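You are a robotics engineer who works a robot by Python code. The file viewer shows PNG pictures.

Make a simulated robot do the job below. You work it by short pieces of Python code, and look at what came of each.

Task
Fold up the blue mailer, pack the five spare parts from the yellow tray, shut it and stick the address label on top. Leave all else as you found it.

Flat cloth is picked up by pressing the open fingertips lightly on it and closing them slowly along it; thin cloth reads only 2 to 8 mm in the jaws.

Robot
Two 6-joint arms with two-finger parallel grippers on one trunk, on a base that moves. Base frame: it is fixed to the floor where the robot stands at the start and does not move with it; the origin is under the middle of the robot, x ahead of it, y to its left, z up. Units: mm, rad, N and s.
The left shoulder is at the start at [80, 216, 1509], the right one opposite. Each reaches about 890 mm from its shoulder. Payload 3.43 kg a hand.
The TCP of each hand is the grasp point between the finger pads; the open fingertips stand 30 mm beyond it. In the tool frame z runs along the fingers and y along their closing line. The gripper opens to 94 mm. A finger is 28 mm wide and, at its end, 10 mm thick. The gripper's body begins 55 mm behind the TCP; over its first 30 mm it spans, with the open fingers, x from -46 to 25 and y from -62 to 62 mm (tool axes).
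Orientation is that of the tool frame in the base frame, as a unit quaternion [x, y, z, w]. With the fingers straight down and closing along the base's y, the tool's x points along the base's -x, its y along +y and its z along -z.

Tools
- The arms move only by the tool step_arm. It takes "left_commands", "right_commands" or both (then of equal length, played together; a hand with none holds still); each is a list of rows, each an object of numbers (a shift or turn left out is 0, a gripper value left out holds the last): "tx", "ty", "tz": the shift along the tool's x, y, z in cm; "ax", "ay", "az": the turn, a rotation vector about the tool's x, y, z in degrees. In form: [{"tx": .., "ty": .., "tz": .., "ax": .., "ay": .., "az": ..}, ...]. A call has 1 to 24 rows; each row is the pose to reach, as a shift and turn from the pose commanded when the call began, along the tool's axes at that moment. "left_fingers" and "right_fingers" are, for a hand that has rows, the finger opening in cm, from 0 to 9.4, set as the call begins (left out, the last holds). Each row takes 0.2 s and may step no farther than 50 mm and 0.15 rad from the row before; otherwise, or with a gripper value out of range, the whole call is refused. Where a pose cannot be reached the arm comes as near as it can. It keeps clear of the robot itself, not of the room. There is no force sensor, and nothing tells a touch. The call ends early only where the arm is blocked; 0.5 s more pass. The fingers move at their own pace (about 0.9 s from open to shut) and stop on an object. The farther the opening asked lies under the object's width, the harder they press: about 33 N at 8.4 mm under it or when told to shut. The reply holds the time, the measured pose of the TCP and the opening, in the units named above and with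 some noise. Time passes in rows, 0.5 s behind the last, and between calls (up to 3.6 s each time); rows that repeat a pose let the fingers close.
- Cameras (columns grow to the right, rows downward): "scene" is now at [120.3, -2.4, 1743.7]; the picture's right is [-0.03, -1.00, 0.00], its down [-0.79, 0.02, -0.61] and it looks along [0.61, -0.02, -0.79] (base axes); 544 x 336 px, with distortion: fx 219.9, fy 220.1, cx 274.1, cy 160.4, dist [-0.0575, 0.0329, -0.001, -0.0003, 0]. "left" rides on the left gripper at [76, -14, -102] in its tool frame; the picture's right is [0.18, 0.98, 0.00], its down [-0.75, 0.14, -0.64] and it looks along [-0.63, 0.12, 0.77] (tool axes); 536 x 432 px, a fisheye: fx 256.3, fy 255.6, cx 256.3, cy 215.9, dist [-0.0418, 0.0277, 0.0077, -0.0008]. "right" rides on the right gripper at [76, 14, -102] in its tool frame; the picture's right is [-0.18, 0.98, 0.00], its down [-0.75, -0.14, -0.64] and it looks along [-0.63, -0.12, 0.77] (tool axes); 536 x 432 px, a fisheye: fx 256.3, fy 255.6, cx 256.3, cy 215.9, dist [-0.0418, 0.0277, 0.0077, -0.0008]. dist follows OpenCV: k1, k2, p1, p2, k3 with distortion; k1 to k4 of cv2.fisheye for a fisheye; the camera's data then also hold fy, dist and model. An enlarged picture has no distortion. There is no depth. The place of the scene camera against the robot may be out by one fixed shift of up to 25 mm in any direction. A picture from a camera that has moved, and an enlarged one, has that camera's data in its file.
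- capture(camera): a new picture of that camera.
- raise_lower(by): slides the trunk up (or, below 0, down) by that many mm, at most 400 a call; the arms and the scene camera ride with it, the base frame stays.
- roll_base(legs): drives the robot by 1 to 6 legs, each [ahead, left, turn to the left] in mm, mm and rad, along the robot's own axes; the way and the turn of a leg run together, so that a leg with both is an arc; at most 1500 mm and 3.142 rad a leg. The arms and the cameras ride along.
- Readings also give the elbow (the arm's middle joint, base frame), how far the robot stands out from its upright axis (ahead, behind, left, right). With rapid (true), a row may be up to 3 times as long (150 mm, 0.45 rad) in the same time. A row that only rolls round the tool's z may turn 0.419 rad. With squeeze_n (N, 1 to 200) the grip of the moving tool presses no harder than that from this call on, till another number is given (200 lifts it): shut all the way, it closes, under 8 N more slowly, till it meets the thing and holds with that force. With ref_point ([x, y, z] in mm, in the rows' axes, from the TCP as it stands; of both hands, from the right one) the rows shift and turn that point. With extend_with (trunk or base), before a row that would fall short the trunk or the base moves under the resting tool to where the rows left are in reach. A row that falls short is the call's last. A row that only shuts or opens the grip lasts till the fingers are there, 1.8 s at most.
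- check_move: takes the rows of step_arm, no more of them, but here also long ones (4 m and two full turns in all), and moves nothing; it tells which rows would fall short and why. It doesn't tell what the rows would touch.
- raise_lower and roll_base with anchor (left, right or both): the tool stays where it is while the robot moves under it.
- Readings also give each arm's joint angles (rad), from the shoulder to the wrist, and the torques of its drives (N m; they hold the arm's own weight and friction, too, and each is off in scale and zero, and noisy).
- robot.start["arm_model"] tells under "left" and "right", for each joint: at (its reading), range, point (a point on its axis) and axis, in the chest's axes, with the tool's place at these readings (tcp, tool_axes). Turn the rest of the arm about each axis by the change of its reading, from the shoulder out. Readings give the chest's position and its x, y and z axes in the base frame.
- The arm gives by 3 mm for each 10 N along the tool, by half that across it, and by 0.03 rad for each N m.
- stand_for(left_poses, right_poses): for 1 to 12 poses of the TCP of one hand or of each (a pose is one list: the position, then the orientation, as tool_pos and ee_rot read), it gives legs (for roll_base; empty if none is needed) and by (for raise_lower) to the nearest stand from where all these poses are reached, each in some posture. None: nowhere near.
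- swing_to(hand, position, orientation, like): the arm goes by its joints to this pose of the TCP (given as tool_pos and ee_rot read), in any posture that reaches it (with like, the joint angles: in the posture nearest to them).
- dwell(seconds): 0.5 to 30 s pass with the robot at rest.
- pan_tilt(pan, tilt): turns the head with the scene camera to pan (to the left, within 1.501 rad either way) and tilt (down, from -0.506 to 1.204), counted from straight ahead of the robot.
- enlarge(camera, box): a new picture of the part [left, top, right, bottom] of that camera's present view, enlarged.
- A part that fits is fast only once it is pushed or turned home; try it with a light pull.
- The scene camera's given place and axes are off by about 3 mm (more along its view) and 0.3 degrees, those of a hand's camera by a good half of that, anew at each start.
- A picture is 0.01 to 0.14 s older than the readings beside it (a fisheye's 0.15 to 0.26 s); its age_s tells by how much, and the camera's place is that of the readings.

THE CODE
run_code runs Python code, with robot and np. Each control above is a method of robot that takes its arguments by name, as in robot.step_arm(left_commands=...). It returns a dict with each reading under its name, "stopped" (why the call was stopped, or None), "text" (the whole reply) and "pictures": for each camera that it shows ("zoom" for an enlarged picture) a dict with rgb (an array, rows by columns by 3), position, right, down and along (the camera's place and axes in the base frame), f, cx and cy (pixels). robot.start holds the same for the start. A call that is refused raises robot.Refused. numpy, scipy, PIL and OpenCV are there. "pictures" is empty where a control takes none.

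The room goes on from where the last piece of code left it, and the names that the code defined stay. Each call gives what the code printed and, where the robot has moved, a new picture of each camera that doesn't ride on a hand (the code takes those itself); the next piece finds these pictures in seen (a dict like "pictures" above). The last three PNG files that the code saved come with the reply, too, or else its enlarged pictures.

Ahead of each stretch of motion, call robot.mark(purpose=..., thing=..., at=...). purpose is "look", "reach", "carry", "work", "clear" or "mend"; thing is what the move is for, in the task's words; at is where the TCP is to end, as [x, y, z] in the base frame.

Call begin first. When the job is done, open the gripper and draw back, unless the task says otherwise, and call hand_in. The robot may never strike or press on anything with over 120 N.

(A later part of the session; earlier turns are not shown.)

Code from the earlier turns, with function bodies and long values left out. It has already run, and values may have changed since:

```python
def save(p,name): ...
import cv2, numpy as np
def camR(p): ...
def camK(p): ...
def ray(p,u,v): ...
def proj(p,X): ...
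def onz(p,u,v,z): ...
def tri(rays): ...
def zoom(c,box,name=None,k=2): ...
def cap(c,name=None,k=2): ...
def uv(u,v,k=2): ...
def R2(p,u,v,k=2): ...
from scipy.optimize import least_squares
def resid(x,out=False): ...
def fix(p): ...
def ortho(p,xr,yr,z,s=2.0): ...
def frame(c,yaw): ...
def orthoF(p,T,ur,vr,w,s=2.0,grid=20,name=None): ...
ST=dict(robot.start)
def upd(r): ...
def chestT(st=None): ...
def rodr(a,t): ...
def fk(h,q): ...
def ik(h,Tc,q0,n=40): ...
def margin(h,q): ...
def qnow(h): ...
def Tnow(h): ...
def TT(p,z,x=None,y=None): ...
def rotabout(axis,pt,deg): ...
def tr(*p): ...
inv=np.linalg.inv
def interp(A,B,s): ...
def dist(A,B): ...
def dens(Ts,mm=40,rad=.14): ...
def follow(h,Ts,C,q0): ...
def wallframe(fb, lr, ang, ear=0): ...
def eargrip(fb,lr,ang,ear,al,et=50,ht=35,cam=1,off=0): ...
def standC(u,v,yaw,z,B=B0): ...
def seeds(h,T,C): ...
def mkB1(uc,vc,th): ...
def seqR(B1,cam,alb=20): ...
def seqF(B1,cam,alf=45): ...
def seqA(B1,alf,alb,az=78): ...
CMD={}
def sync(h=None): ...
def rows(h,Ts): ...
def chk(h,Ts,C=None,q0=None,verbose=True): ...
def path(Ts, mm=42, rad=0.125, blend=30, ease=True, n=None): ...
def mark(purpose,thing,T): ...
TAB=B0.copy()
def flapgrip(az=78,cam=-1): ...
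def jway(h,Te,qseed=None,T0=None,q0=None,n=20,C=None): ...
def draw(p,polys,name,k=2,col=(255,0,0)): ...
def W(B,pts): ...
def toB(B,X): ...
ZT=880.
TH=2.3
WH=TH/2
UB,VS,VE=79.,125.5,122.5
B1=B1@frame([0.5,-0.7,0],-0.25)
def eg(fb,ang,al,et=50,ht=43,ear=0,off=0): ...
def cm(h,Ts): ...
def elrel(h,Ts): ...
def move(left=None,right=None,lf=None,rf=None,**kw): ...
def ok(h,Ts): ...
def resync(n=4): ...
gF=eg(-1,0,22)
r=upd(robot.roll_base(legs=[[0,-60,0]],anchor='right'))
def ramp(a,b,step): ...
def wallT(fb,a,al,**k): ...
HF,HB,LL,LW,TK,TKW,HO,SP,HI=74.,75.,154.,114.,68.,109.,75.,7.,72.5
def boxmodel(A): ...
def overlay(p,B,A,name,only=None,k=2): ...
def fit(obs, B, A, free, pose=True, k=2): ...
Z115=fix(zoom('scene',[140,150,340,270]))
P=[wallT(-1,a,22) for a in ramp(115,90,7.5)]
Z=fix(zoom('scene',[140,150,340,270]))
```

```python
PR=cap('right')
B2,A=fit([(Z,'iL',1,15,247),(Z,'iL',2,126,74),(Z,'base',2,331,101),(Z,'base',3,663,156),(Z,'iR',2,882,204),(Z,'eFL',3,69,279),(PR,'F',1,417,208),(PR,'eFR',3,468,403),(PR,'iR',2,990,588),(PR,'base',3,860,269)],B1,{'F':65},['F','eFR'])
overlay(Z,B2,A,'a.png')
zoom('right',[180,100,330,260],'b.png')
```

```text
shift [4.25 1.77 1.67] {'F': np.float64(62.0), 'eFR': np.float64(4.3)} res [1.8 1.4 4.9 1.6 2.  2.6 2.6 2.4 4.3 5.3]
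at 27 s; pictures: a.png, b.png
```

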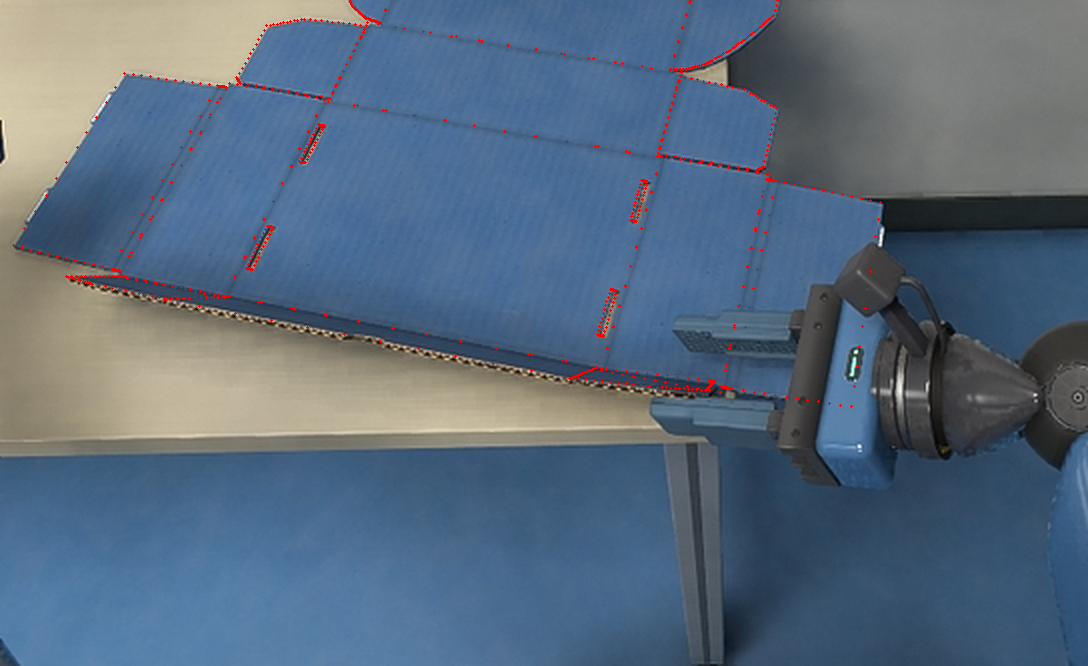

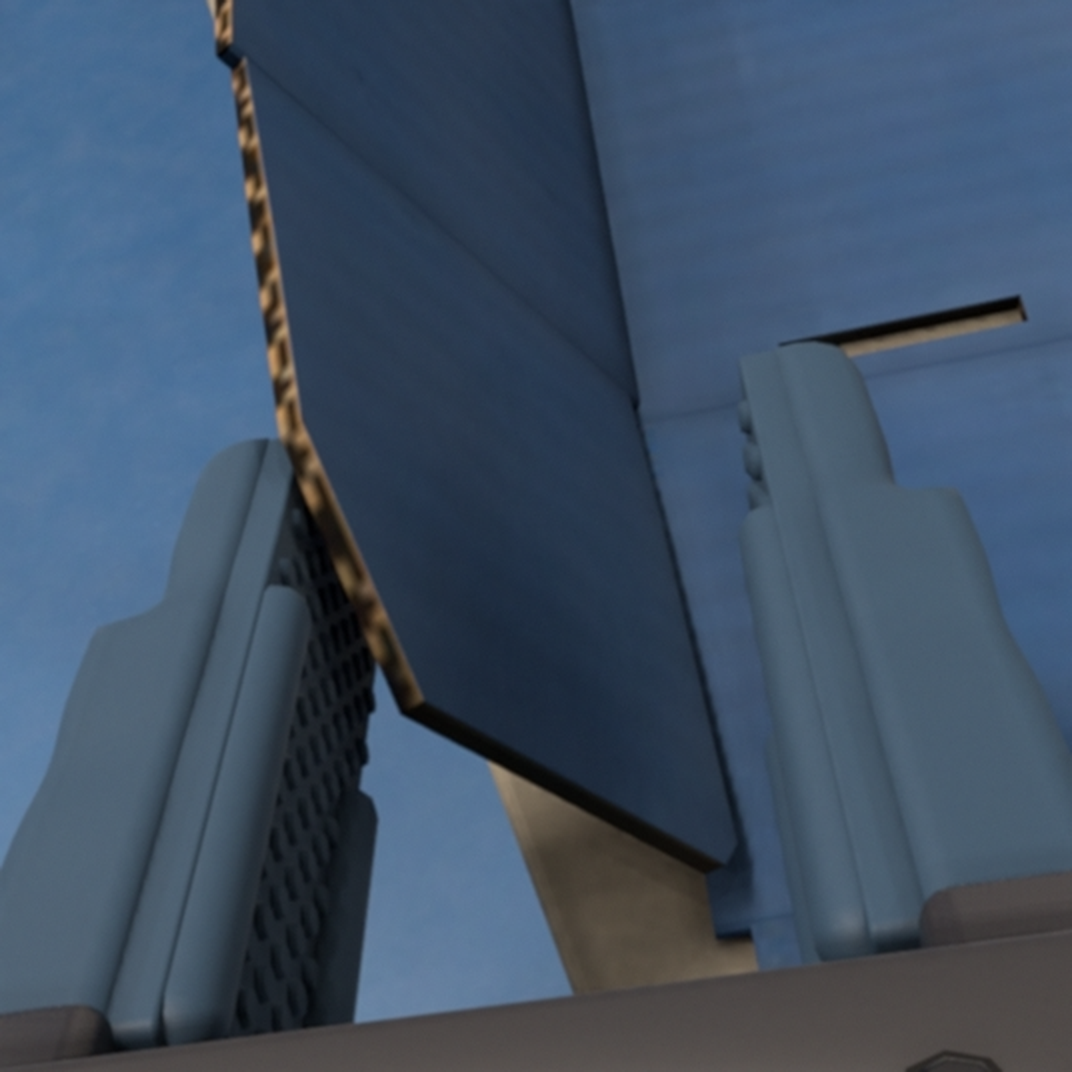

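```python
Zh=zoom('right',[180,100,330,260])
for a in((637,405),(752,937),(1020,298),(1025,319)):
    print(toB(B2,onz(Zh,*uv(*a),ZT+TH)))
for a in((329,101),(663,156),(599,368),(232,295)):
    print('scene',toB(B2,onz(Z,*uv(*a),ZT+TH)))
print(toB(B2,CMD['right'][:3,3]))
B1=B2
def sm(x): x=np.clip(x,0,1);return x*x*(3-2*x)
def wallF(a): return tr(0,0,2+2*sm((a-62)/60))@eg(-1,a,22,ht=45,ear=-22*sm((a-95)/57))
P0_=path([CMD['right'],wallF(62)],mm=20,rad=.14)
P1_=[wallF(a) for a in ramp(62,152,7)]
print([np.round(dist(a,b),3)[1] for a,b in zip(P1_[:-1],P1_[1:])])
ok('right',P0_+P1_)
def handpts(T,op=2):
    pts=[]
    for zz,xx,yy in((30,14,op/2+10),(5,14,op/2+16),(-55,22,52),(-72,25,62),(-100,25,62)):
        pts+=[[sx*xx,sy*yy,zz] for sx in(1,-1) for sy in(1,-1)]
    pts+=[[-46,sy*45,zz] for sy in(1,-1) for zz in(-72,-105)]+[[x,y,z] for x in(70,108) for y in(-32,32) for z in(-95,-135)]
    return W(T,pts)
for a in(120,135,152):
    X=(handpts(wallF(a))-B1[:3,3])@B1[:3,:3];i=np.argsort(X[:,2])[:3];print(a,X[i].round().tolist())
```

```text
[ -78.48 -119.03    2.3 ]
[ -75.61 -199.59    2.3 ]
[ -24.93 -113.47    2.3 ]
[ -25.2  -117.33    2.3 ]
scene [ 78.06 120.88   2.3 ]
scene [  79.4  -126.99    2.3 ]
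scene [ -79.77 -124.28    2.3 ]
scene [-78.43 120.29   2.3 ]
[ -89.1  -199.57   56.59]
[np.float64(0.12), np.float64(0.12), np.float64(0.12), np.float64(0.12), np.float64(0.12), np.float64(0.125), np.float64(0.132), np.float64(0.137), np.float64(0.138), np.float64(0.136), np.float64(0.13), np.float64(0.123), np.float64(0.06)]
right n 19 err 0.000 mg [ 1.68  0.79  0.41  1.72  0.36 -0.15] qend [-0.08  0.02  1.92  1.06 -1.65  3.15] elbow z 954 maxdq 0.16
CM right 19 right hand would fall short: row 18, 19 (row 18: joint 6 at its end (1 is at the shoulder); short by 5.0 mm and 0.122 rad; another posture of the arm reaches the last pose; with extend_with the robot looks for a place from which the rows are in reach)
120 [[-42.0, -289.0, 31.0], [-61.0, -179.0, 32.0], [-17.0, -284.0, 39.0]]
135 [[-61.0, -179.0, 32.0], [-54.0, -290.0, 37.0], [-27.0, -288.0, 38.0]]
152 [[-56.0, -178.0, 29.0], [-26.0, -288.0, 33.0], [-31.0, -269.0, 34.0]]
at 27 s; pictures: scene, 080_zoom.png
```

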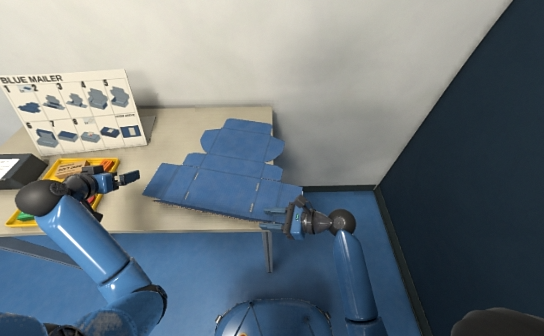

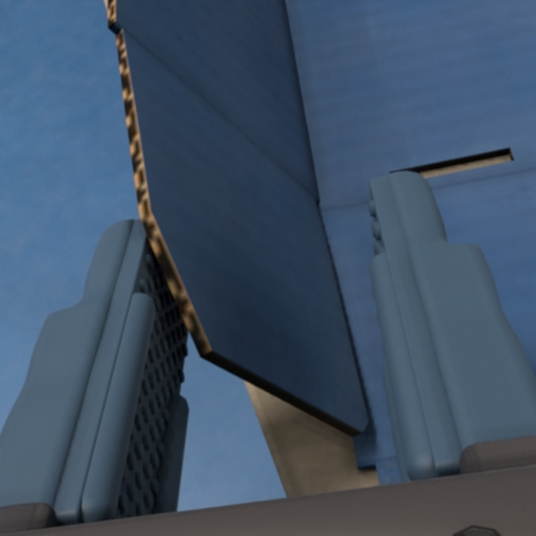

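```python
def mkF(al,e,amax): return lambda a: tr(0,0,2+2*sm((a-62)/60))@eg(-1,a,al,ht=45,ear=e*sm((a-105)/(amax-105)))
for al in(0,10,22,32):
  for e in(-8,-14):
    f=mkF(al,e,152);S=dens([CMD['right'],f(62)])+[f(a) for a in ramp(62,152,7)]
    qs,er,mg,el=follow('right',S,chestT(),qnow('right'))
    X=(handpts(f(152))-B1[:3,3])@B1[:3,:3];i=np.argsort(X[:,2])[:2]
    print(al,e,qs[-1],mg,X[i].round().tolist())
```

```text
0 -8 [-0.03 -0.16  1.81  1.42 -1.26  2.77] [1.77 0.87 0.51 1.29 0.69 0.24] [[-42.0, -282.0, -21.0], [-44.0, -309.0, -18.0]]
0 -14 [-0.06 -0.19  1.92  1.28 -1.22  2.89] [1.77 0.87 0.51 1.29 0.69 0.11] [[-50.0, -285.0, -6.0], [-77.0, -281.0, -1.0]]
10 -8 [-0.01 -0.06  1.77  1.35 -1.46  2.84] [1.76 0.83 0.48 1.48 0.55 0.17] [[-27.0, -284.0, -12.0], [-53.0, -286.0, -7.0]]
10 -14 [-0.04 -0.09  1.88  1.23 -1.43  2.95] [1.76 0.83 0.48 1.49 0.58 0.05] [[-35.0, -288.0, 3.0], [-37.0, -269.0, 8.0]]
22 -8 [-0.02  0.06  1.69  1.29 -1.66  2.89] [1.68 0.79 0.41 1.57 0.34 0.12] [[-7.0, -284.0, -2.0], [-14.0, -265.0, 3.0]]
22 -14 [-0.04  0.04  1.8   1.19 -1.65  3.  ] [1.68 0.79 0.41 1.67 0.36 0.  ] [[-15.0, -287.0, 13.0], [-21.0, -268.0, 16.0]]
32 -8 [-0.04  0.17  1.61  1.25 -1.82  2.91] [1.57 0.78 0.3  1.62 0.19 0.1 ] [[9.0, -279.0, 6.0], [-1.0, -262.0, 10.0]]
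32 -14 [-0.06  0.15  1.7   1.17 -1.81  3.02] [ 1.57  0.78  0.3   1.69  0.2  -0.02] [[1.0, -283.0, 21.0], [-7.0, -265.0, 23.0]]
at 27 s; pictures: none, as the robot has not moved
```

```python
f=mkF(22,-11,152)
P0_=path([CMD['right'],f(62)],mm=20,rad=.14)
P1_=[f(a) for a in ramp(62,152,7.3)]
P2_=[f(a) for a in ramp(152,86,7.3)]
if ok('right',P0_+P1_):
    mark('work','front wall of the blue mailer',f(86))
    move(right=P0_,rf=24)
    move(right=[CMD['right']],rf=0)
    move(right=P1_)
    zoom('scene',[140,150,340,270],'a.png');print(ST['right_joint torques'])
    move(right=P2_)
    move(right=[CMD['right']],rf=36)
    Z=fix(zoom('scene',[140,150,340,270]));overlay(Z,B1,{'F':86},'b.png')
    PR=cap('right','c.png')
```

```text
right n 19 err 0.000 mg [1.68 0.79 0.41 1.62 0.35 0.06] qend [-0.03  0.05  1.75  1.24 -1.65  2.94] elbow z 954 maxdq 0.13
CM right 19 every row is in reach
right t 28.1 pos [ 637.8 -677.4  932.2] dev [-0.31 -0.99 -0.61] rot 0.005 grip 24.0
right t 28.9 pos [ 637.9 -677.4  934.6] dev [-0.21 -0.99  1.79] rot 0.005 grip 2.1
right t 32.1 pos [ 705.  -684.5  928.7] dev [-1.86 -1.11  4.04] rot 0.041 grip 5.5
[0.31, 6.7, -0.08, 2.15, -0.98, 0.12, 0.63]
right t 35.0 pos [ 659.8 -681.1  939.8] dev [-0.63 -1.96 -0.16] rot 0.005 grip 1.7
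right t 35.8 pos [ 660.  -681.   939.4] dev [-0.43 -1.86 -0.56] rot 0.005 grip 35.9
at 36 s; pictures: scene, a.png, b.png, c.png
```

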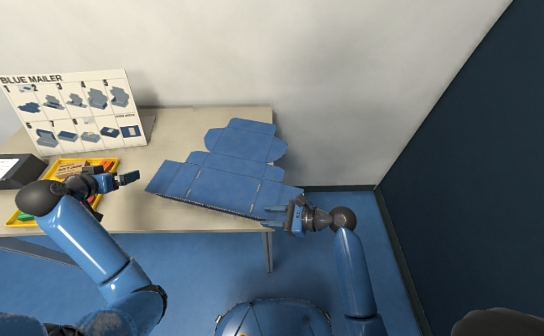

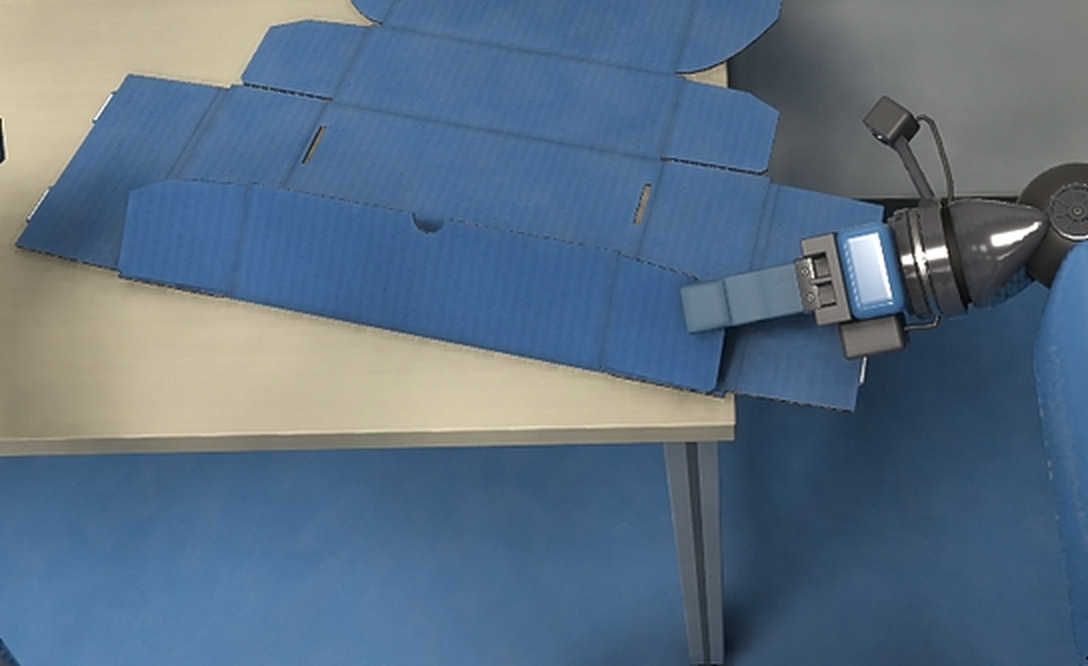

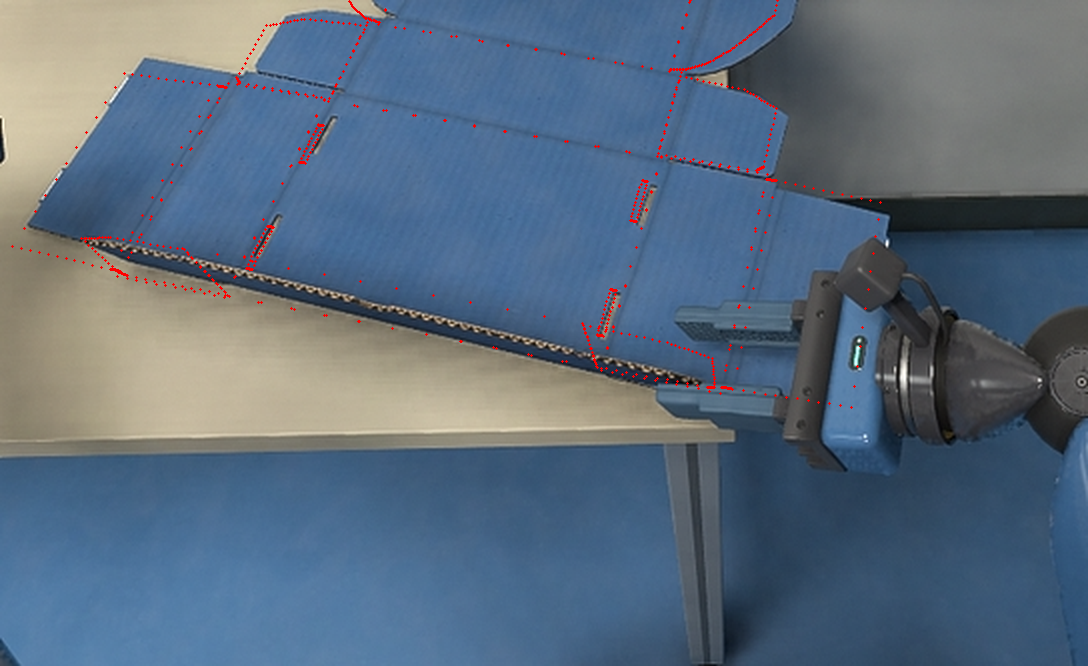

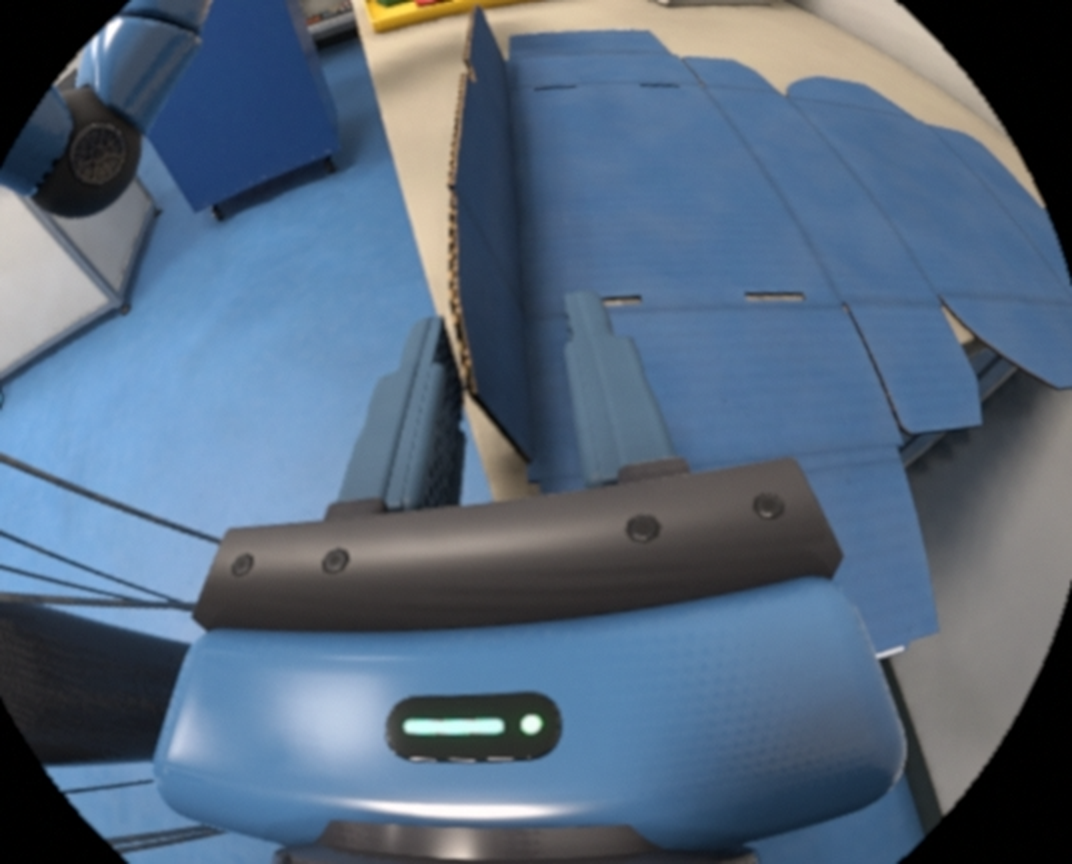

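```python
fit([(Z,'iL',1,16,247),(Z,'iL',2,129,74),(Z,'base',2,330,100),(Z,'base',3,664,157),(Z,'iR',2,882,207),(Z,'F',2,252,183),(Z,'F',1,619,249),(Z,'eFL',3,127,190)],B1,{'F':140},['F','eFL'])
B2,A=fit([(Z,'iL',1,27,226),(Z,'iL',2,145,58),(Z,'base',2,343,90),(Z,'base',3,669,162),(Z,'iR',2,889,216),(Z,'eFL',3,80,238),(PR,'F',1,453,187),(PR,'eFR',3,473,392),(PR,'iR',2,937,631),(PR,'base',3,845,304)],B1,{'F':75},['F','eFR'])
overlay(Z,B2,A,'a.png')
zoom('right',[190,80,320,260],'b.png')
```

```text
shift [-0.46 -2.38 -0.26] {'F': np.float64(145.1), 'eFL': np.float64(-14.5)} res [1.4 1.1 1.7 1.4 1.9 0.3 1.  0.8]
shift [ 4.25 -2.3  -2.48] {'F': np.float64(76.2), 'eFR': np.float64(3.2)} res [1.7 1.9 4.3 1.5 2.6 2.5 2.2 1.7 3.8 4.2]
at 36 s; pictures: a.png, b.png
```

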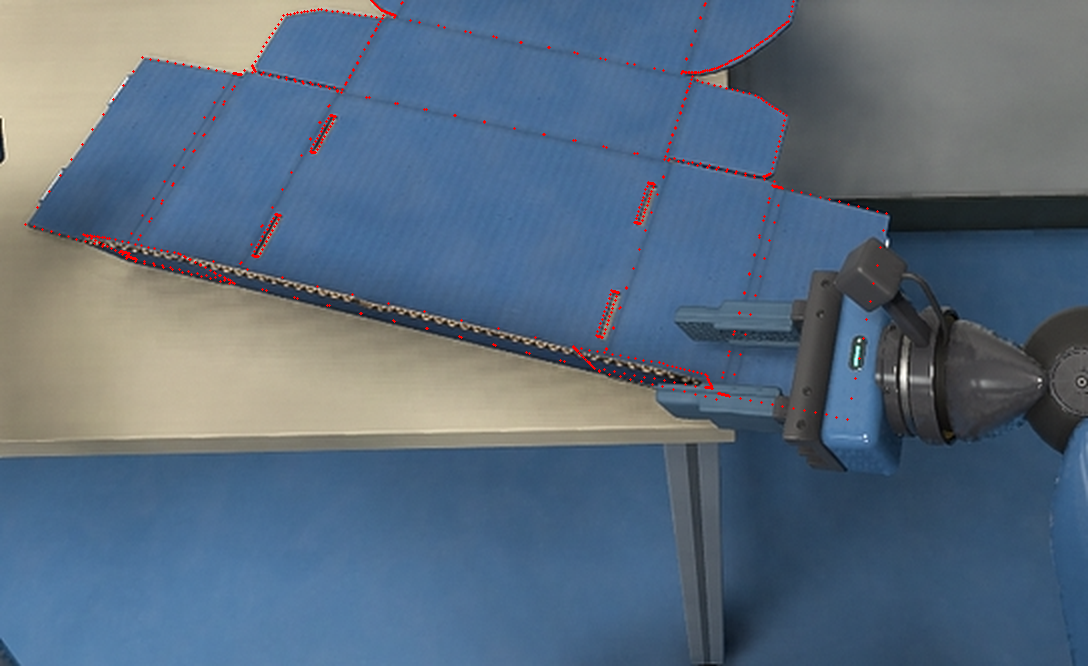

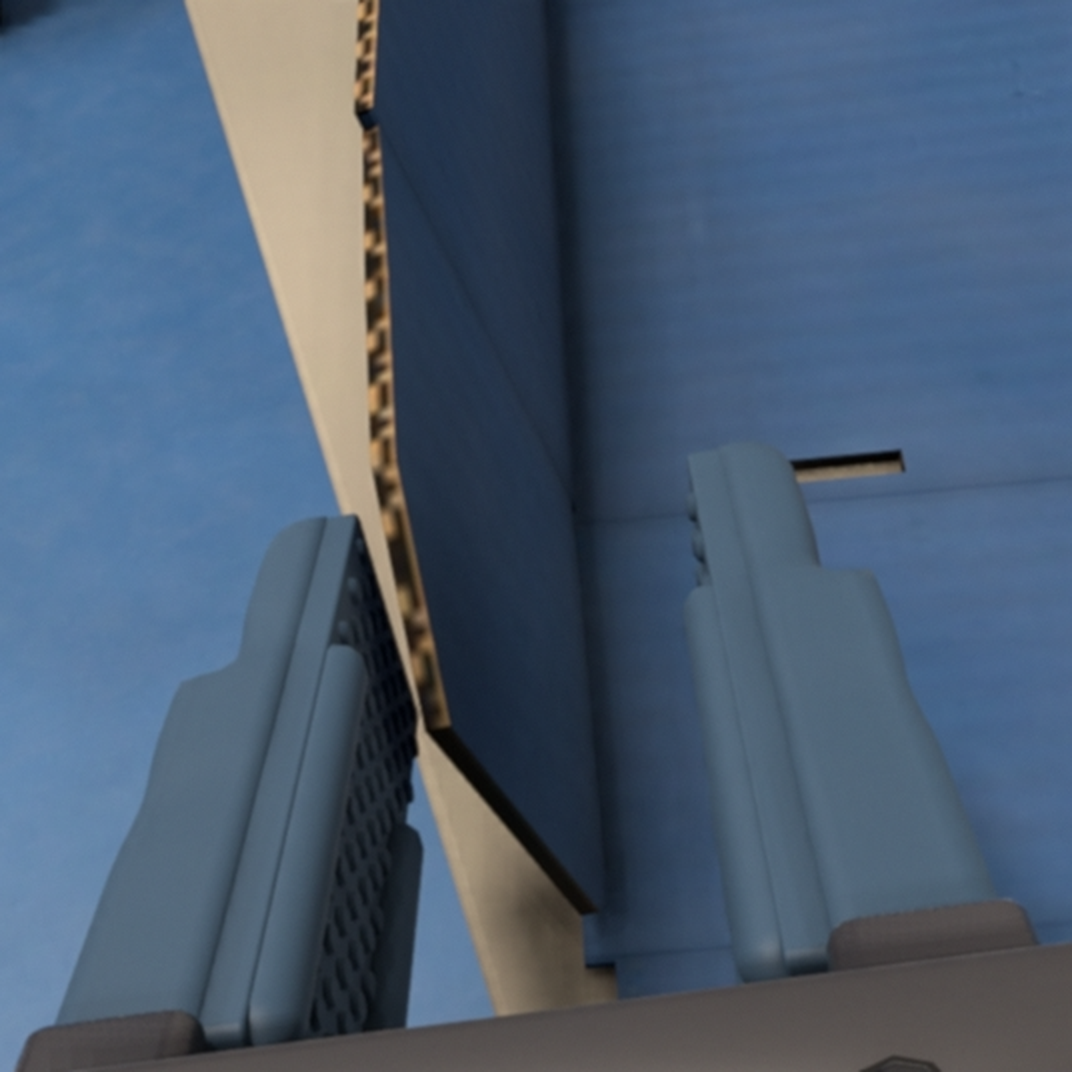

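```python
B1=B2;AN={'F':76.}
print('table corner',toB(B1,W(TAB,[-197.8,-254.7,0])[0]),'edge',toB(B1,W(TAB,[100,-254.7,0])[0]))
ALB=12
def wallB(a,amax=140): return tr(0,0,4*sm(a/110))@eg(1,a,ALB,et=52,ht=44,ear=-14*sm((a-100)/(amax-100)))
gB=wallB(0)
mid=B1@TT([20,-268,48],[0,1,-.1],x=[-.75,0,.66])
P=path([CMD['right'],CMD['right']@tr(0,0,-45),mid,tr(0,0,22)@gB@tr(0,0,-62),gB@tr(0,0,-45),gB],mm=42,rad=.14,blend=20)
for T in P:
    X=(handpts(T,24)-B1[:3,3])@B1[:3,:3];m=(X[:,1]>-290)&(np.abs(X[:,0])<84)
    print(toB(B1,(T@[0,0,30,1])[:3]).round(),X[m,2].min().round() if m.any() else None,end='; ')
P1_=[wallB(a) for a in ramp(0,140,7.3)]
good=ok('right',P+P1_)
```

```text
table corner [ -93.62 -215.12    0.  ] edge [ 193.94 -137.72    0.  ]
[ -79. -196.   58.] 46.0; [ -66. -218.   63.] 54.0; [ -49. -222.   60.] 41.0; [ -33. -225.   56.] 35.0; [ -17. -229.   53.] 30.0; [  -1. -233.   49.] 25.0; [  15. -237.   46.] 19.0; [  34. -238.   43.] 14.0; [  55. -237.   39.] 9.0; [  75. -236.   35.] 5.0; [  96. -236.   31.] 8.0; [ 116. -236.   27.] None; [ 134. -228.   14.] None; [ 127. -192.    1.] None; [ 123. -175.    1.] None; right n 35 err 0.000 mg [1.65 0.93 0.43 1.31 0.3  0.83] qend [ 0.02  0.11  1.69  1.2  -1.41 -2.17] elbow z 953 maxdq 0.29
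CM right 18 right hand would fall short: row 15, 16, 17, 18 (row 15: joint 6 at its end (1 is at the shoulder); short by 4.0 mm and 1.623 rad; another posture of the arm reaches the last pose; with extend_with the robot looks for a place from which the rows are in reach)
at 36 s; pictures: scene
```

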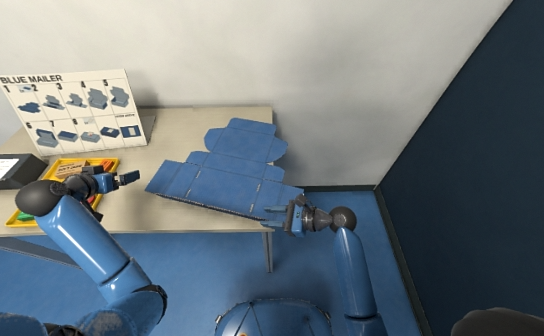

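```python
mid=B1@TT([20,-270,56],[0,1,-.1],x=[-.75,0,.66])
P=path([CMD['right'],CMD['right']@tr(0,0,-45),mid,tr(0,0,30)@gB@tr(0,0,-64),gB@tr(0,0,-42),gB],mm=42,rad=.14,blend=20)
if ok('right',P):
    mark('reach','back wall of the blue mailer',gB)
    move(right=P,rf=24)
    zoom('right',[215,60,315,230],'a.png')
    Z=fix(zoom('scene',[140,110,340,250]));overlay(Z,B1,AN,'b.png')
    ok('right',P1_)
```

```text
right n 15 err 0.000 mg [1.64 0.93 0.43 1.31 0.3  1.09] qend [ 0.1   0.58  0.61  1.56 -1.6  -0.38] elbow z 953 maxdq 0.29
CM right 15 every row is in reach
right t 39.3 pos [ 865.3 -717.6  880.3] dev [ 0.32 -2.09 -0.85] rot 0.005 grip 23.9
right n 20 err 0.000 mg [1.77 1.26 0.64 1.32 0.41 0.83] qend [ 0.02  0.11  1.69  1.2  -1.41 -2.17] elbow z 961 maxdq 0.13
CM right 20 every row is in reach
at 39 s; pictures: scene, a.png, b.png
```

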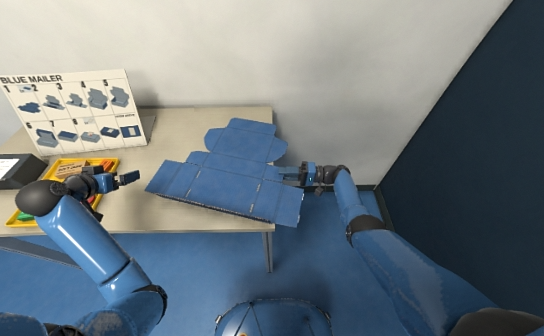

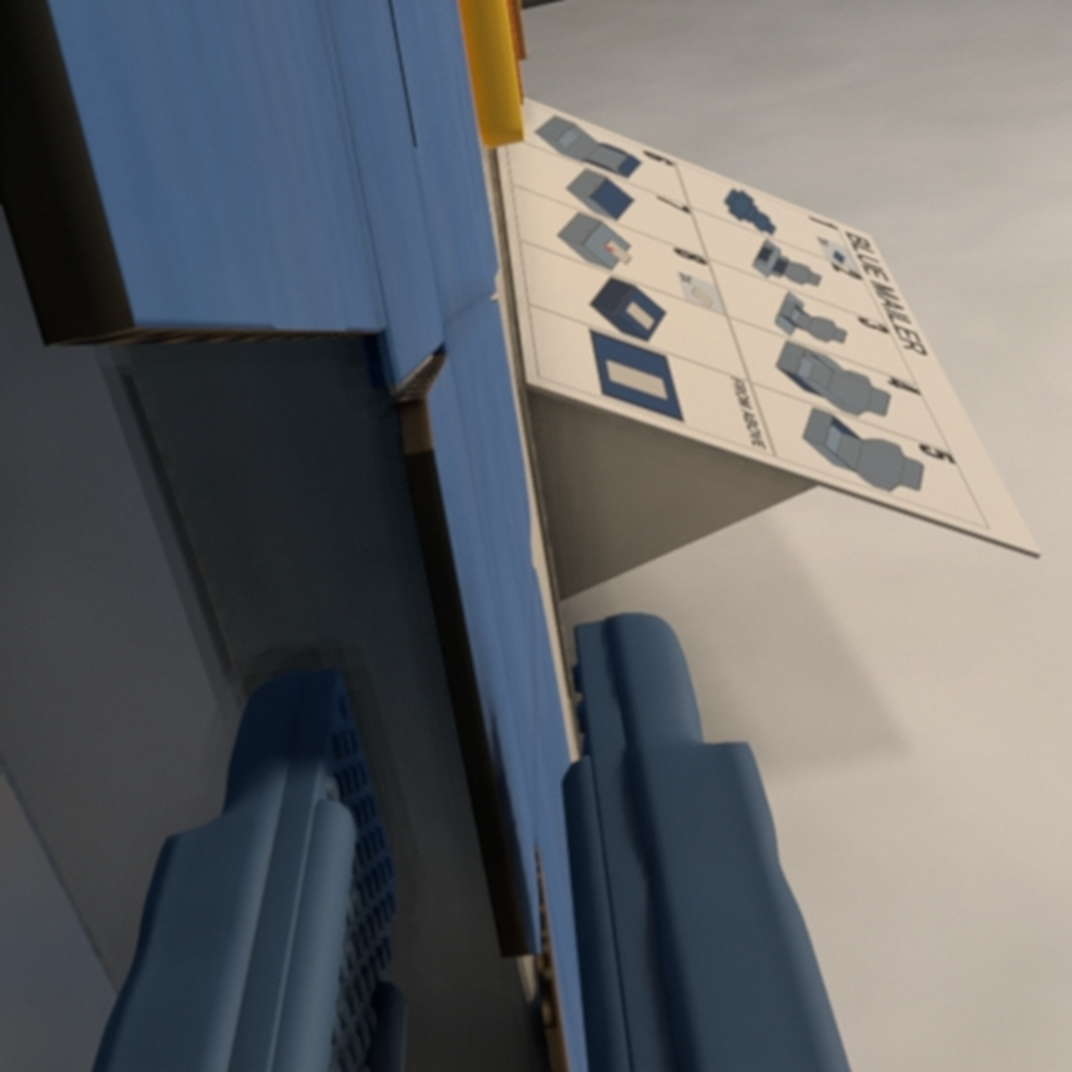

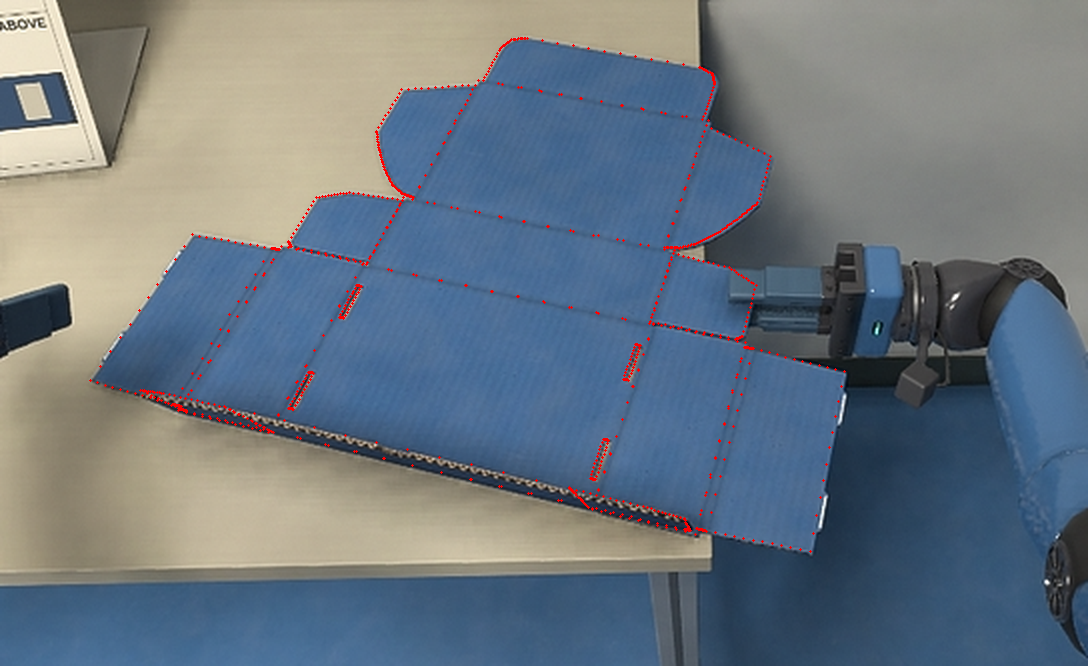

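```python
mark('work','back wall of the blue mailer',wallB(72))
move(right=[CMD['right']],rf=0);print(ST['right_joint torques'])
move(right=P1_);print(ST['right_joint torques'])
Zm=fix(zoom('scene',[140,110,340,290]));overlay(Zm,B1,{'F':76,'B':140},'a.png')
r=upd(robot.dwell(seconds=3));print(ST['right_joint torques'],ST['right_grip_width'])
move(right=[wallB(a) for a in ramp(140,74,7.3)]);print(ST['right_joint torques'])
move(right=[CMD['right']],rf=44);print(ST['right_joint torques'])
Z=fix(zoom('scene',[140,70,340,250]));overlay(Z,B1,{'F':76,'B':72},'b.png')
PR=cap('right','c.png')
```

```text
right t 40.0 pos [ 865.5 -717.4  880.4] dev [ 0.52 -1.89 -0.75] rot 0.006 grip 1.8
[-0.24, 19.35, -0.1, 4.71, 0.92, -0.44, -0.13]
right t 44.4 pos [ 788.7 -702.   932.1] dev [-1.64 -1.38 -0.42] rot 0.012 grip 1.9
[-0.82, 10.75, -0.08, 7.06, 0.63, 0.25, -0.37]
[-0.34, 11.97, -0.02, 7.28, 0.88, 0.28, -0.28] 1.8
right t 50.0 pos [ 829.1 -711.7  930.7] dev [ 0.02 -2.17 -1.74] rot 0.002 grip 1.8
[-0.6, 15.59, -0.1, 7.8, 1.68, 0.17, -0.09]
right t 50.9 pos [ 829.  -711.7  931.1] dev [-0.08 -2.17 -1.34] rot 0.003 grip 43.8
[-0.51, 14.88, -0.08, 7.07, 1.39, 0.05, -0.12]
at 51 s; pictures: scene, a.png, b.png, c.png
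```

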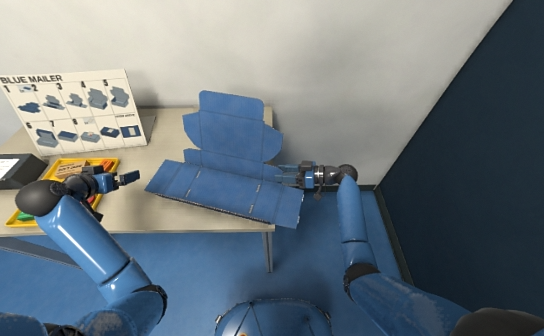

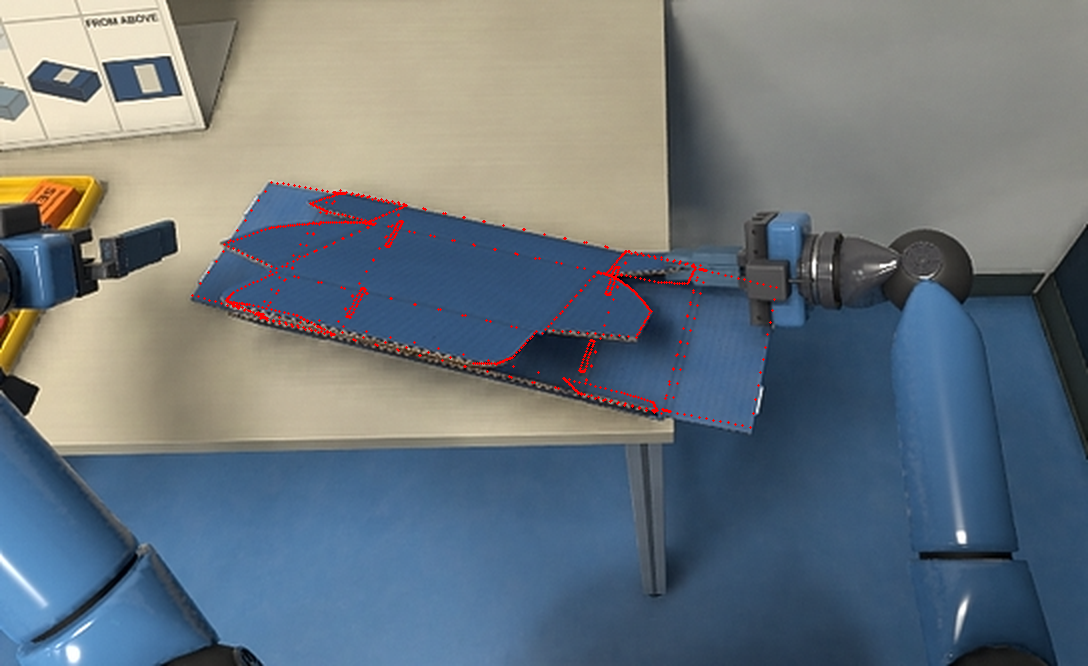

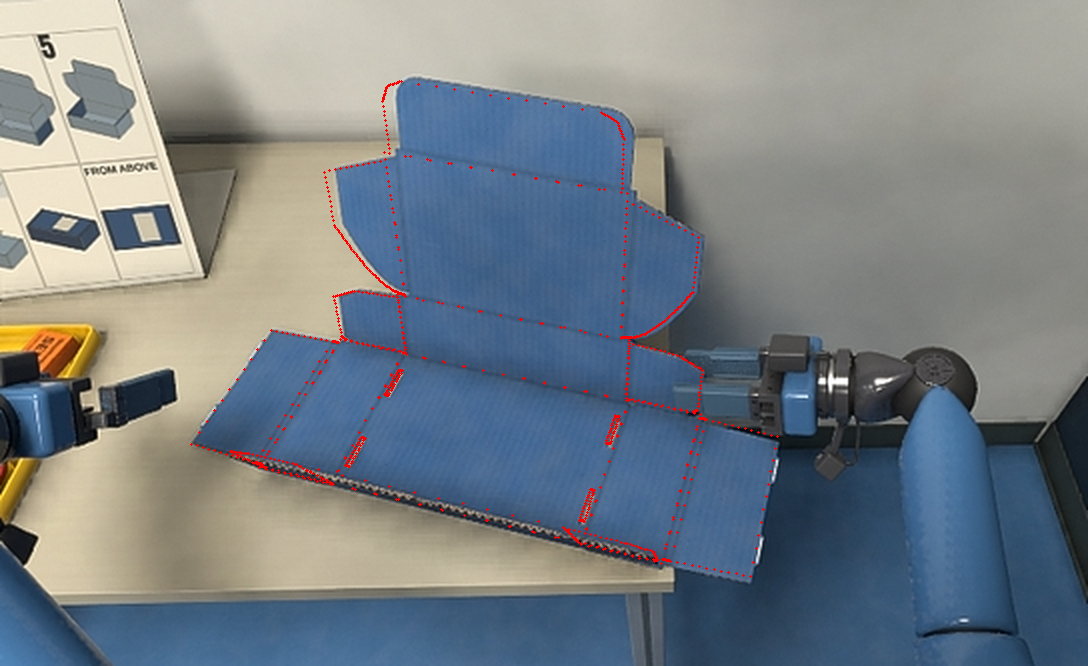

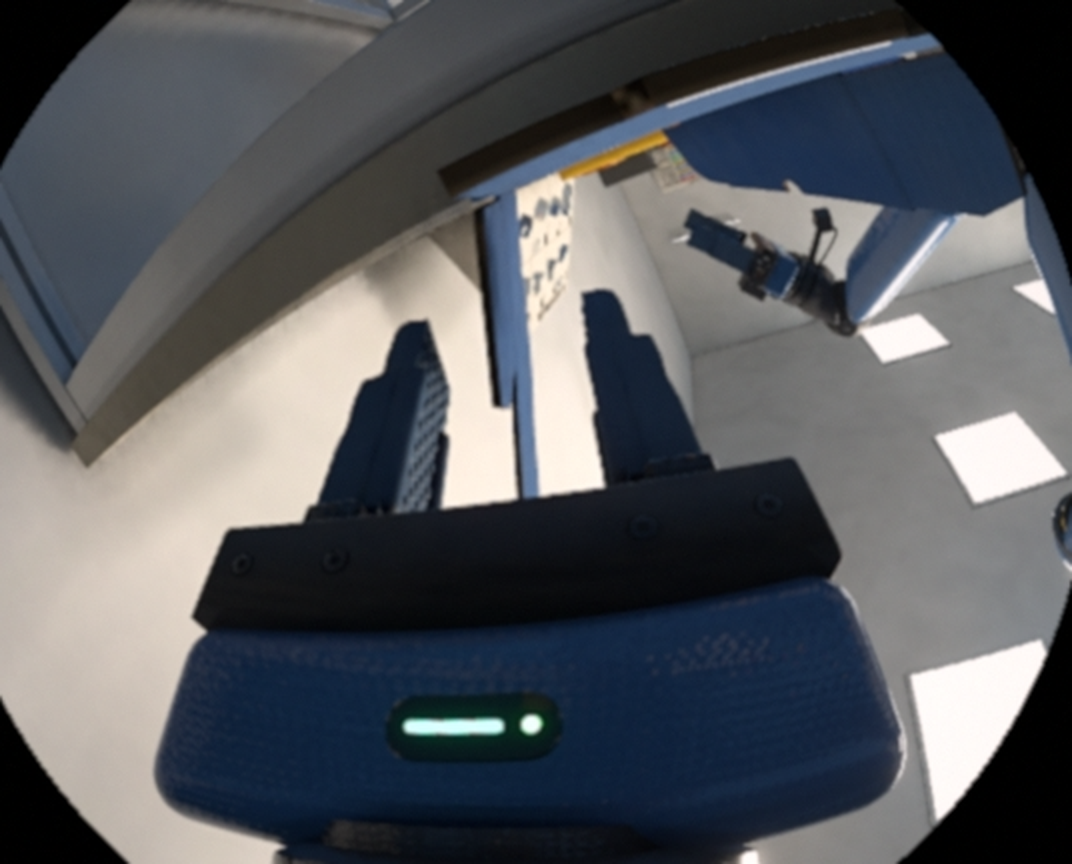

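```python
AN={'F':76.,'B':71.5,'lid':-3.}
from matplotlib.path import Path as MP
```

```text
Traceback (most recent call last):
  File "code35", line 3, in <module>
    from matplotlib.path import Path as MP
ModuleNotFoundError: No module named 'matplotlib'
at 51 s; pictures: none, as the robot has not moved
```

```python
AN={'F':76.,'B':71.5,'lid':-3.}
def fingerpts(op=0,which=(1,-1)):
    pts=[]
    for s in which:
        for z in np.arange(-55,30.1,2.5):
            t=10 if z>5 else 16
            for x in np.linspace(-14,14,5):
                for y in (0,t/2,t): pts.append([x,s*(op/2+y),z])
    return np.array(pts)
EARP=np.array([(0,2.5),(70,2.5),(74.5,6.5),(74.5,57),(49,69),(0,72)],np.float32)
def inpoly(poly,xy): return np.array([cv2.pointPolygonTest(poly,(float(a),float(b)),False)>=0 for a,b in xy])
def pushpose(o,e,hv,n,poly,R,e0,h0,gap=0,op=0):
    # hand of orientation R whose fingers touch the panel's outer face (-n side), tip centre over (e0,h0)
    F=(fingerpts(op)-[0,0,30])@R.T
    c=np.stack([F@e+e0,F@hv+h0],1);m=inpoly(poly,c)
    d=(F[m]@n).max()+WH+gap
    T=np.eye(4);T[:3,:3]=R;T[:3,3]=o+e*e0+hv*h0-n*d-R[:,2]*30;return T
def slant(lr,deg): 
    a=np.radians(deg);return TT([0,0,0],[0,-lr*np.sin(a),-np.cos(a)],x=[-1,0,0])[:3,:3]
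def earpush(fb,lr,wall,b,tilt=45,gap=0,e0=52,h0=24):
    wa=wall+(0.057*0.465*np.radians(max(b,0))/e0*h0*np.cos(np.radians(b))/0.2*57.3 if wall<89 else 0)
    o,e,hv,n=wallframe(fb,lr,wa,b);return pushpose(o,e,hv,n,EARP,slant(lr,tilt),e0,h0,gap)
tipof=lambda T:(T@[0,0,30,1])[:3]
for fb,wl in((1,71.5),(-1,76)):
    print([tipof(earpush(fb,1,wl,b)).round().tolist() for b in(0,20,45,70,90,115,138)])
C2=standC(-480,0,0,1455,B1)
def vert(u,v,w,x=(-1,0,0)): return TT([u,v,w+30],[0,0,-1],x=x)   # w = fingertip height
def slantT(lr,deg,tip): 
    T=np.eye(4);T[:3,:3]=slant(lr,deg);T[:3,3]=np.array(tip)-30*T[:3,2];return T
SL=[slantT(1,45,[60,250,110]),slantT(1,45,[125,225,30])]+[earpush(1,1,71.5,b) for b in range(0,139,23)]+[slantT(1,45,[-50,215,35]),slantT(1,45,[-125,215,25])]+[earpush(-1,1,76,b) for b in range(0,139,23)]+[slantT(1,45,[-10,170,90])]
for x in((0,1,0),(0,-1,0)):
    S=[B1@T for T in dens(SL+[vert(0,135,100,x),vert(0,135,60,x)])]
    q0,e=ik('left',inv(C2)@S[0],qnow('left'));print(q0,e);chk('left',S,C2,q0)
SR=[vert(0,-25,110),vert(0,-25,0),vert(0,-25,110),slantT(-1,45,[60,-250,110]),slantT(-1,45,[125,-225,30])]+[earpush(1,-1,90,b) for b in range(0,139,23)]+[slantT(-1,45,[-50,-215,35]),slantT(-1,45,[-125,-215,25])]+[earpush(-1,-1,90,b) for b in range(0,139,23)]+[slantT(-1,45,[0,-300,30]),slantT(-1,55,[0,-300,-30]),slantT(-1,55,[0,-255,-30]),slantT(-1,30,[0,-135,115]),vert(0,-100,80),vert(0,-100,20)]
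S=[B1@T for T in dens(SR)];q0,e=ik('right',inv(C2)@S[0],[0,.5,1.4,0,-1.9,0]);print(q0,e);chk('right',S,C2,q0)
print(inv(chestT())@C2)
```

```text
[[112.0, 174.0, 15.0], [87.0, 178.0, 24.0], [62.0, 171.0, 31.0], [44.0, 153.0, 37.0], [37.0, 131.0, 40.0], [39.0, 111.0, 43.0], [49.0, 93.0, 42.0]]
[[-108.0, 174.0, 19.0], [-83.0, 177.0, 25.0], [-60.0, 171.0, 30.0], [-41.0, 152.0, 34.0], [-34.0, 131.0, 37.0], [-36.0, 112.0, 39.0], [-45.0, 93.0, 39.0]]
[ 0.38  0.48  1.14  0.76 -1.87 -0.24] 3.1588080370662887e-07
left n 42 err 0.000 mg [ 1.33  1.05  0.57  2.05 -0.09  1.63] qend [-0.2   0.17  1.74  0.   -1.91 -1.37] elbow z 1091 maxdq 0.32
[ 0.38  0.48  1.14  0.76 -1.87 -0.24] 3.1588080370662887e-07
left n 42 err 0.000 mg [ 1.33  1.05  0.57  2.05 -0.02  1.23] qend [-0.2   0.17  1.74  0.   -1.91  1.77] elbow z 1091 maxdq 0.32
[-0.44  0.27  1.65 -0.   -1.92  0.44] 7.273677435174856e-08
right n 60 err 0.000 mg [ 1.26  1.06  0.47  2.06 -0.02  2.25] qend [-0.28  0.17  1.61 -0.   -1.78  0.28] elbow z 1091 maxdq 0.43
[[  0.96   0.27  -0.    67.08]
 [ -0.27   0.96  -0.   298.43]
 [  0.     0.     1.   138.34]
 [  0.     0.     0.     1.  ]]
at 51 s; pictures: none, as the robot has not moved
```

```python
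for u,z in((-480,1485),(-465,1495),(-480,1505)):
    C2=standC(u,0,0,z,B1);print(u,z)
    for x in((0,1,0),(0,-1,0)):
        S=[B1@T for T in dens(SL+[vert(0,135,100,x),vert(0,135,60,x)])]
        q0,e=ik('left',inv(C2)@S[0],qnow('left'));chk('left',S,C2,q0)
    S=[B1@T for T in dens(SR)];q0,e=ik('right',inv(C2)@S[0],[0,.5,1.4,0,-1.9,0]);chk('right',S,C2,q0)
```

```text
-480 1485
left n 42 err 0.016 mg [ 1.33  1.06  0.33  2.08 -0.    1.63] qend [-0.2   0.15  1.67  0.   -1.82 -1.37] elbow z 1121 maxdq 0.39
left n 42 err 0.016 mg [1.33 1.06 0.33 2.08 0.07 1.23] qend [-0.2   0.15  1.67  0.   -1.82  1.77] elbow z 1121 maxdq 0.39
right n 60 err 0.036 mg [ 1.26  0.93 -1.22  1.58  0.07  1.46] qend [-0.28  0.17  1.52 -0.   -1.69  0.28] elbow z 1132 maxdq 0.80
-465 1495
left n 42 err 0.000 mg [1.3  1.03 0.28 2.08 0.01 1.64] qend [-0.21  0.11  1.69  0.   -1.8  -1.36] elbow z 1131 maxdq 0.51
left n 42 err 0.000 mg [1.3  1.03 0.28 2.08 0.08 1.23] qend [-0.21  0.11  1.69  0.   -1.8   1.78] elbow z 1131 maxdq 0.51
right n 60 err 0.034 mg [ 1.24  1.03 -0.07  2.08  0.09  2.01] qend [-0.29  0.13  1.54 -0.   -1.67  0.29] elbow z 1131 maxdq 0.80
-480 1505
left n 42 err 0.059 mg [ 1.33  0.62 -1.32  1.55  0.27  1.47] qend [-0.2   1.43 -1.18 -0.   -0.25 -1.37] elbow z 1207 maxdq 0.56
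left n 42 err 0.059 mg [ 1.33  0.62 -1.42  1.14  0.27  1.23] qend [-0.2   1.43 -1.18 -0.   -0.25  1.77] elbow z 1207 maxdq 0.75
right n 60 err 0.077 mg [ 1.26  0.65 -1.32  1.75  0.13  1.83] qend [-0.28  1.32 -1.02  0.   -0.29  0.28] elbow z 1141 maxdq 0.72
at 51 s; pictures: none, as the robot has not moved
```

```python
C2=standC(-455,0,0,1478,B1)
SL[0]=slantT(1,38,[70,255,100])
g1=True
for x in((0,1,0),(0,-1,0)):
    S=[B1@T for T in dens(SL+[vert(0,135,100,x),vert(0,135,60,x)])]
    q0,e=ik('left',inv(C2)@S[0],qnow('left'));g1&=chk('left',S,C2,q0)[1]
S=[B1@T for T in dens(SR)];q0,e=ik('right',inv(C2)@S[0],[0,.5,1.4,0,-1.9,0]);g1&=chk('right',S,C2,q0)[1]
print(g1)
Cn=chestT();Cup=Cn.copy();Cup[2,3]=1478
D=Cup@inv(C2)   # a pose wanted after the base move, as it lies before it
Rpre=D@B1@vert(0,-25,115);Lpre=D@B1@slantT(1,30,[40,270,150])
print(toB(B1,Rpre[:3,3]),toB(B1,Lpre[:3,3]))
Rback=B1@tr(-22,-40,8)@inv(B1)@CMD['right']
up=tr(0,0,1478-Cn[2,3])
qb=ik('right',inv(Cn)@Rback,qnow('right'))[0]
JR=jway('right',Rpre,qseed=[0,.4,1.6,0,-1.9,0],T0=up@Rback,q0=qb,C=Cup)
JL=jway('left',Lpre,qseed=[.4,.4,1.3,.6,-1.9,-.3],T0=up@CMD['left'],C=Cup)
chk('right',JR,Cup,qb);chk('left',JL,Cup)
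for T in JR[::3]: 
    X=(handpts(T,94)-B1[:3,3])@B1[:3,:3];print('R',tipof(inv(B1)@T).round(),X.max(0).round(),X.min(0).round())
for T in JL[::6]: 
    X=(handpts(T,10)-B1[:3,3])@B1[:3,:3];print('L',tipof(inv(B1)@T).round(),X.max(0).round(),X.min(0).round())
```

```text
left n 42 err 0.000 mg [ 1.28  0.99  0.65  2.07 -0.04  1.64] qend [-0.21  0.09  1.77  0.   -1.86 -1.36] elbow z 1114 maxdq 0.30
left n 42 err 0.000 mg [1.28 0.99 0.6  2.07 0.03 1.22] qend [-0.21  0.09  1.77  0.   -1.86  1.78] elbow z 1114 maxdq 0.30
right n 60 err 0.000 mg [1.23 1.   0.43 2.08 0.03 2.18] qend [-0.3   0.1   1.63 -0.   -1.73  0.3 ] elbow z 1114 maxdq 0.47
False
[ -20.04 -208.54  144.91] [-64.03 100.93 175.85]
right n 20 err 0.000 mg [1.4  1.32 0.79 1.5  0.01 1.89] qend [-0.47  0.22  1.77  0.   -2.    0.47] elbow z 1127 maxdq 0.08
left n 20 err 0.000 mg [ 1.12  1.39  0.46  2.29 -0.11  2.49] qend [ 0.39  0.3   1.67  0.57 -2.11 -0.13] elbow z 1134 maxdq 0.02
R [  69. -215.  216.] [ 143. -212.  298.] [   6. -398.  130.]
R [  41. -192.  180.] [ 127. -184.  292.] [ -17. -389.  131.]
R [  18. -183.  149.] [ 110. -163.  282.] [ -38. -382.  110.]
R [   1. -182.  125.] [  94. -150.  269.] [ -62. -369.   89.]
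R [ -10. -188.  110.] [  80. -143.  260.] [ -85. -349.   83.]
R [ -16. -196.  105.] [  64. -143.  272.] [-107. -319.   90.]
R [ -19. -206.  111.] [  44. -143.  279.] [-127. -282.  107.]
L [-88. 286. 285.] [-74. 331. 412.] [-283.  197.  275.]
L [-62. 227. 230.] [-48. 301. 374.] [-249.  166.  219.]
L [-52. 162. 186.] [-37. 262. 335.] [-221.  126.  176.]
L [-58.  97. 154.] [-21. 216. 310.] [-197.   80.  146.]
at 51 s; pictures: none, as the robot has not moved
```

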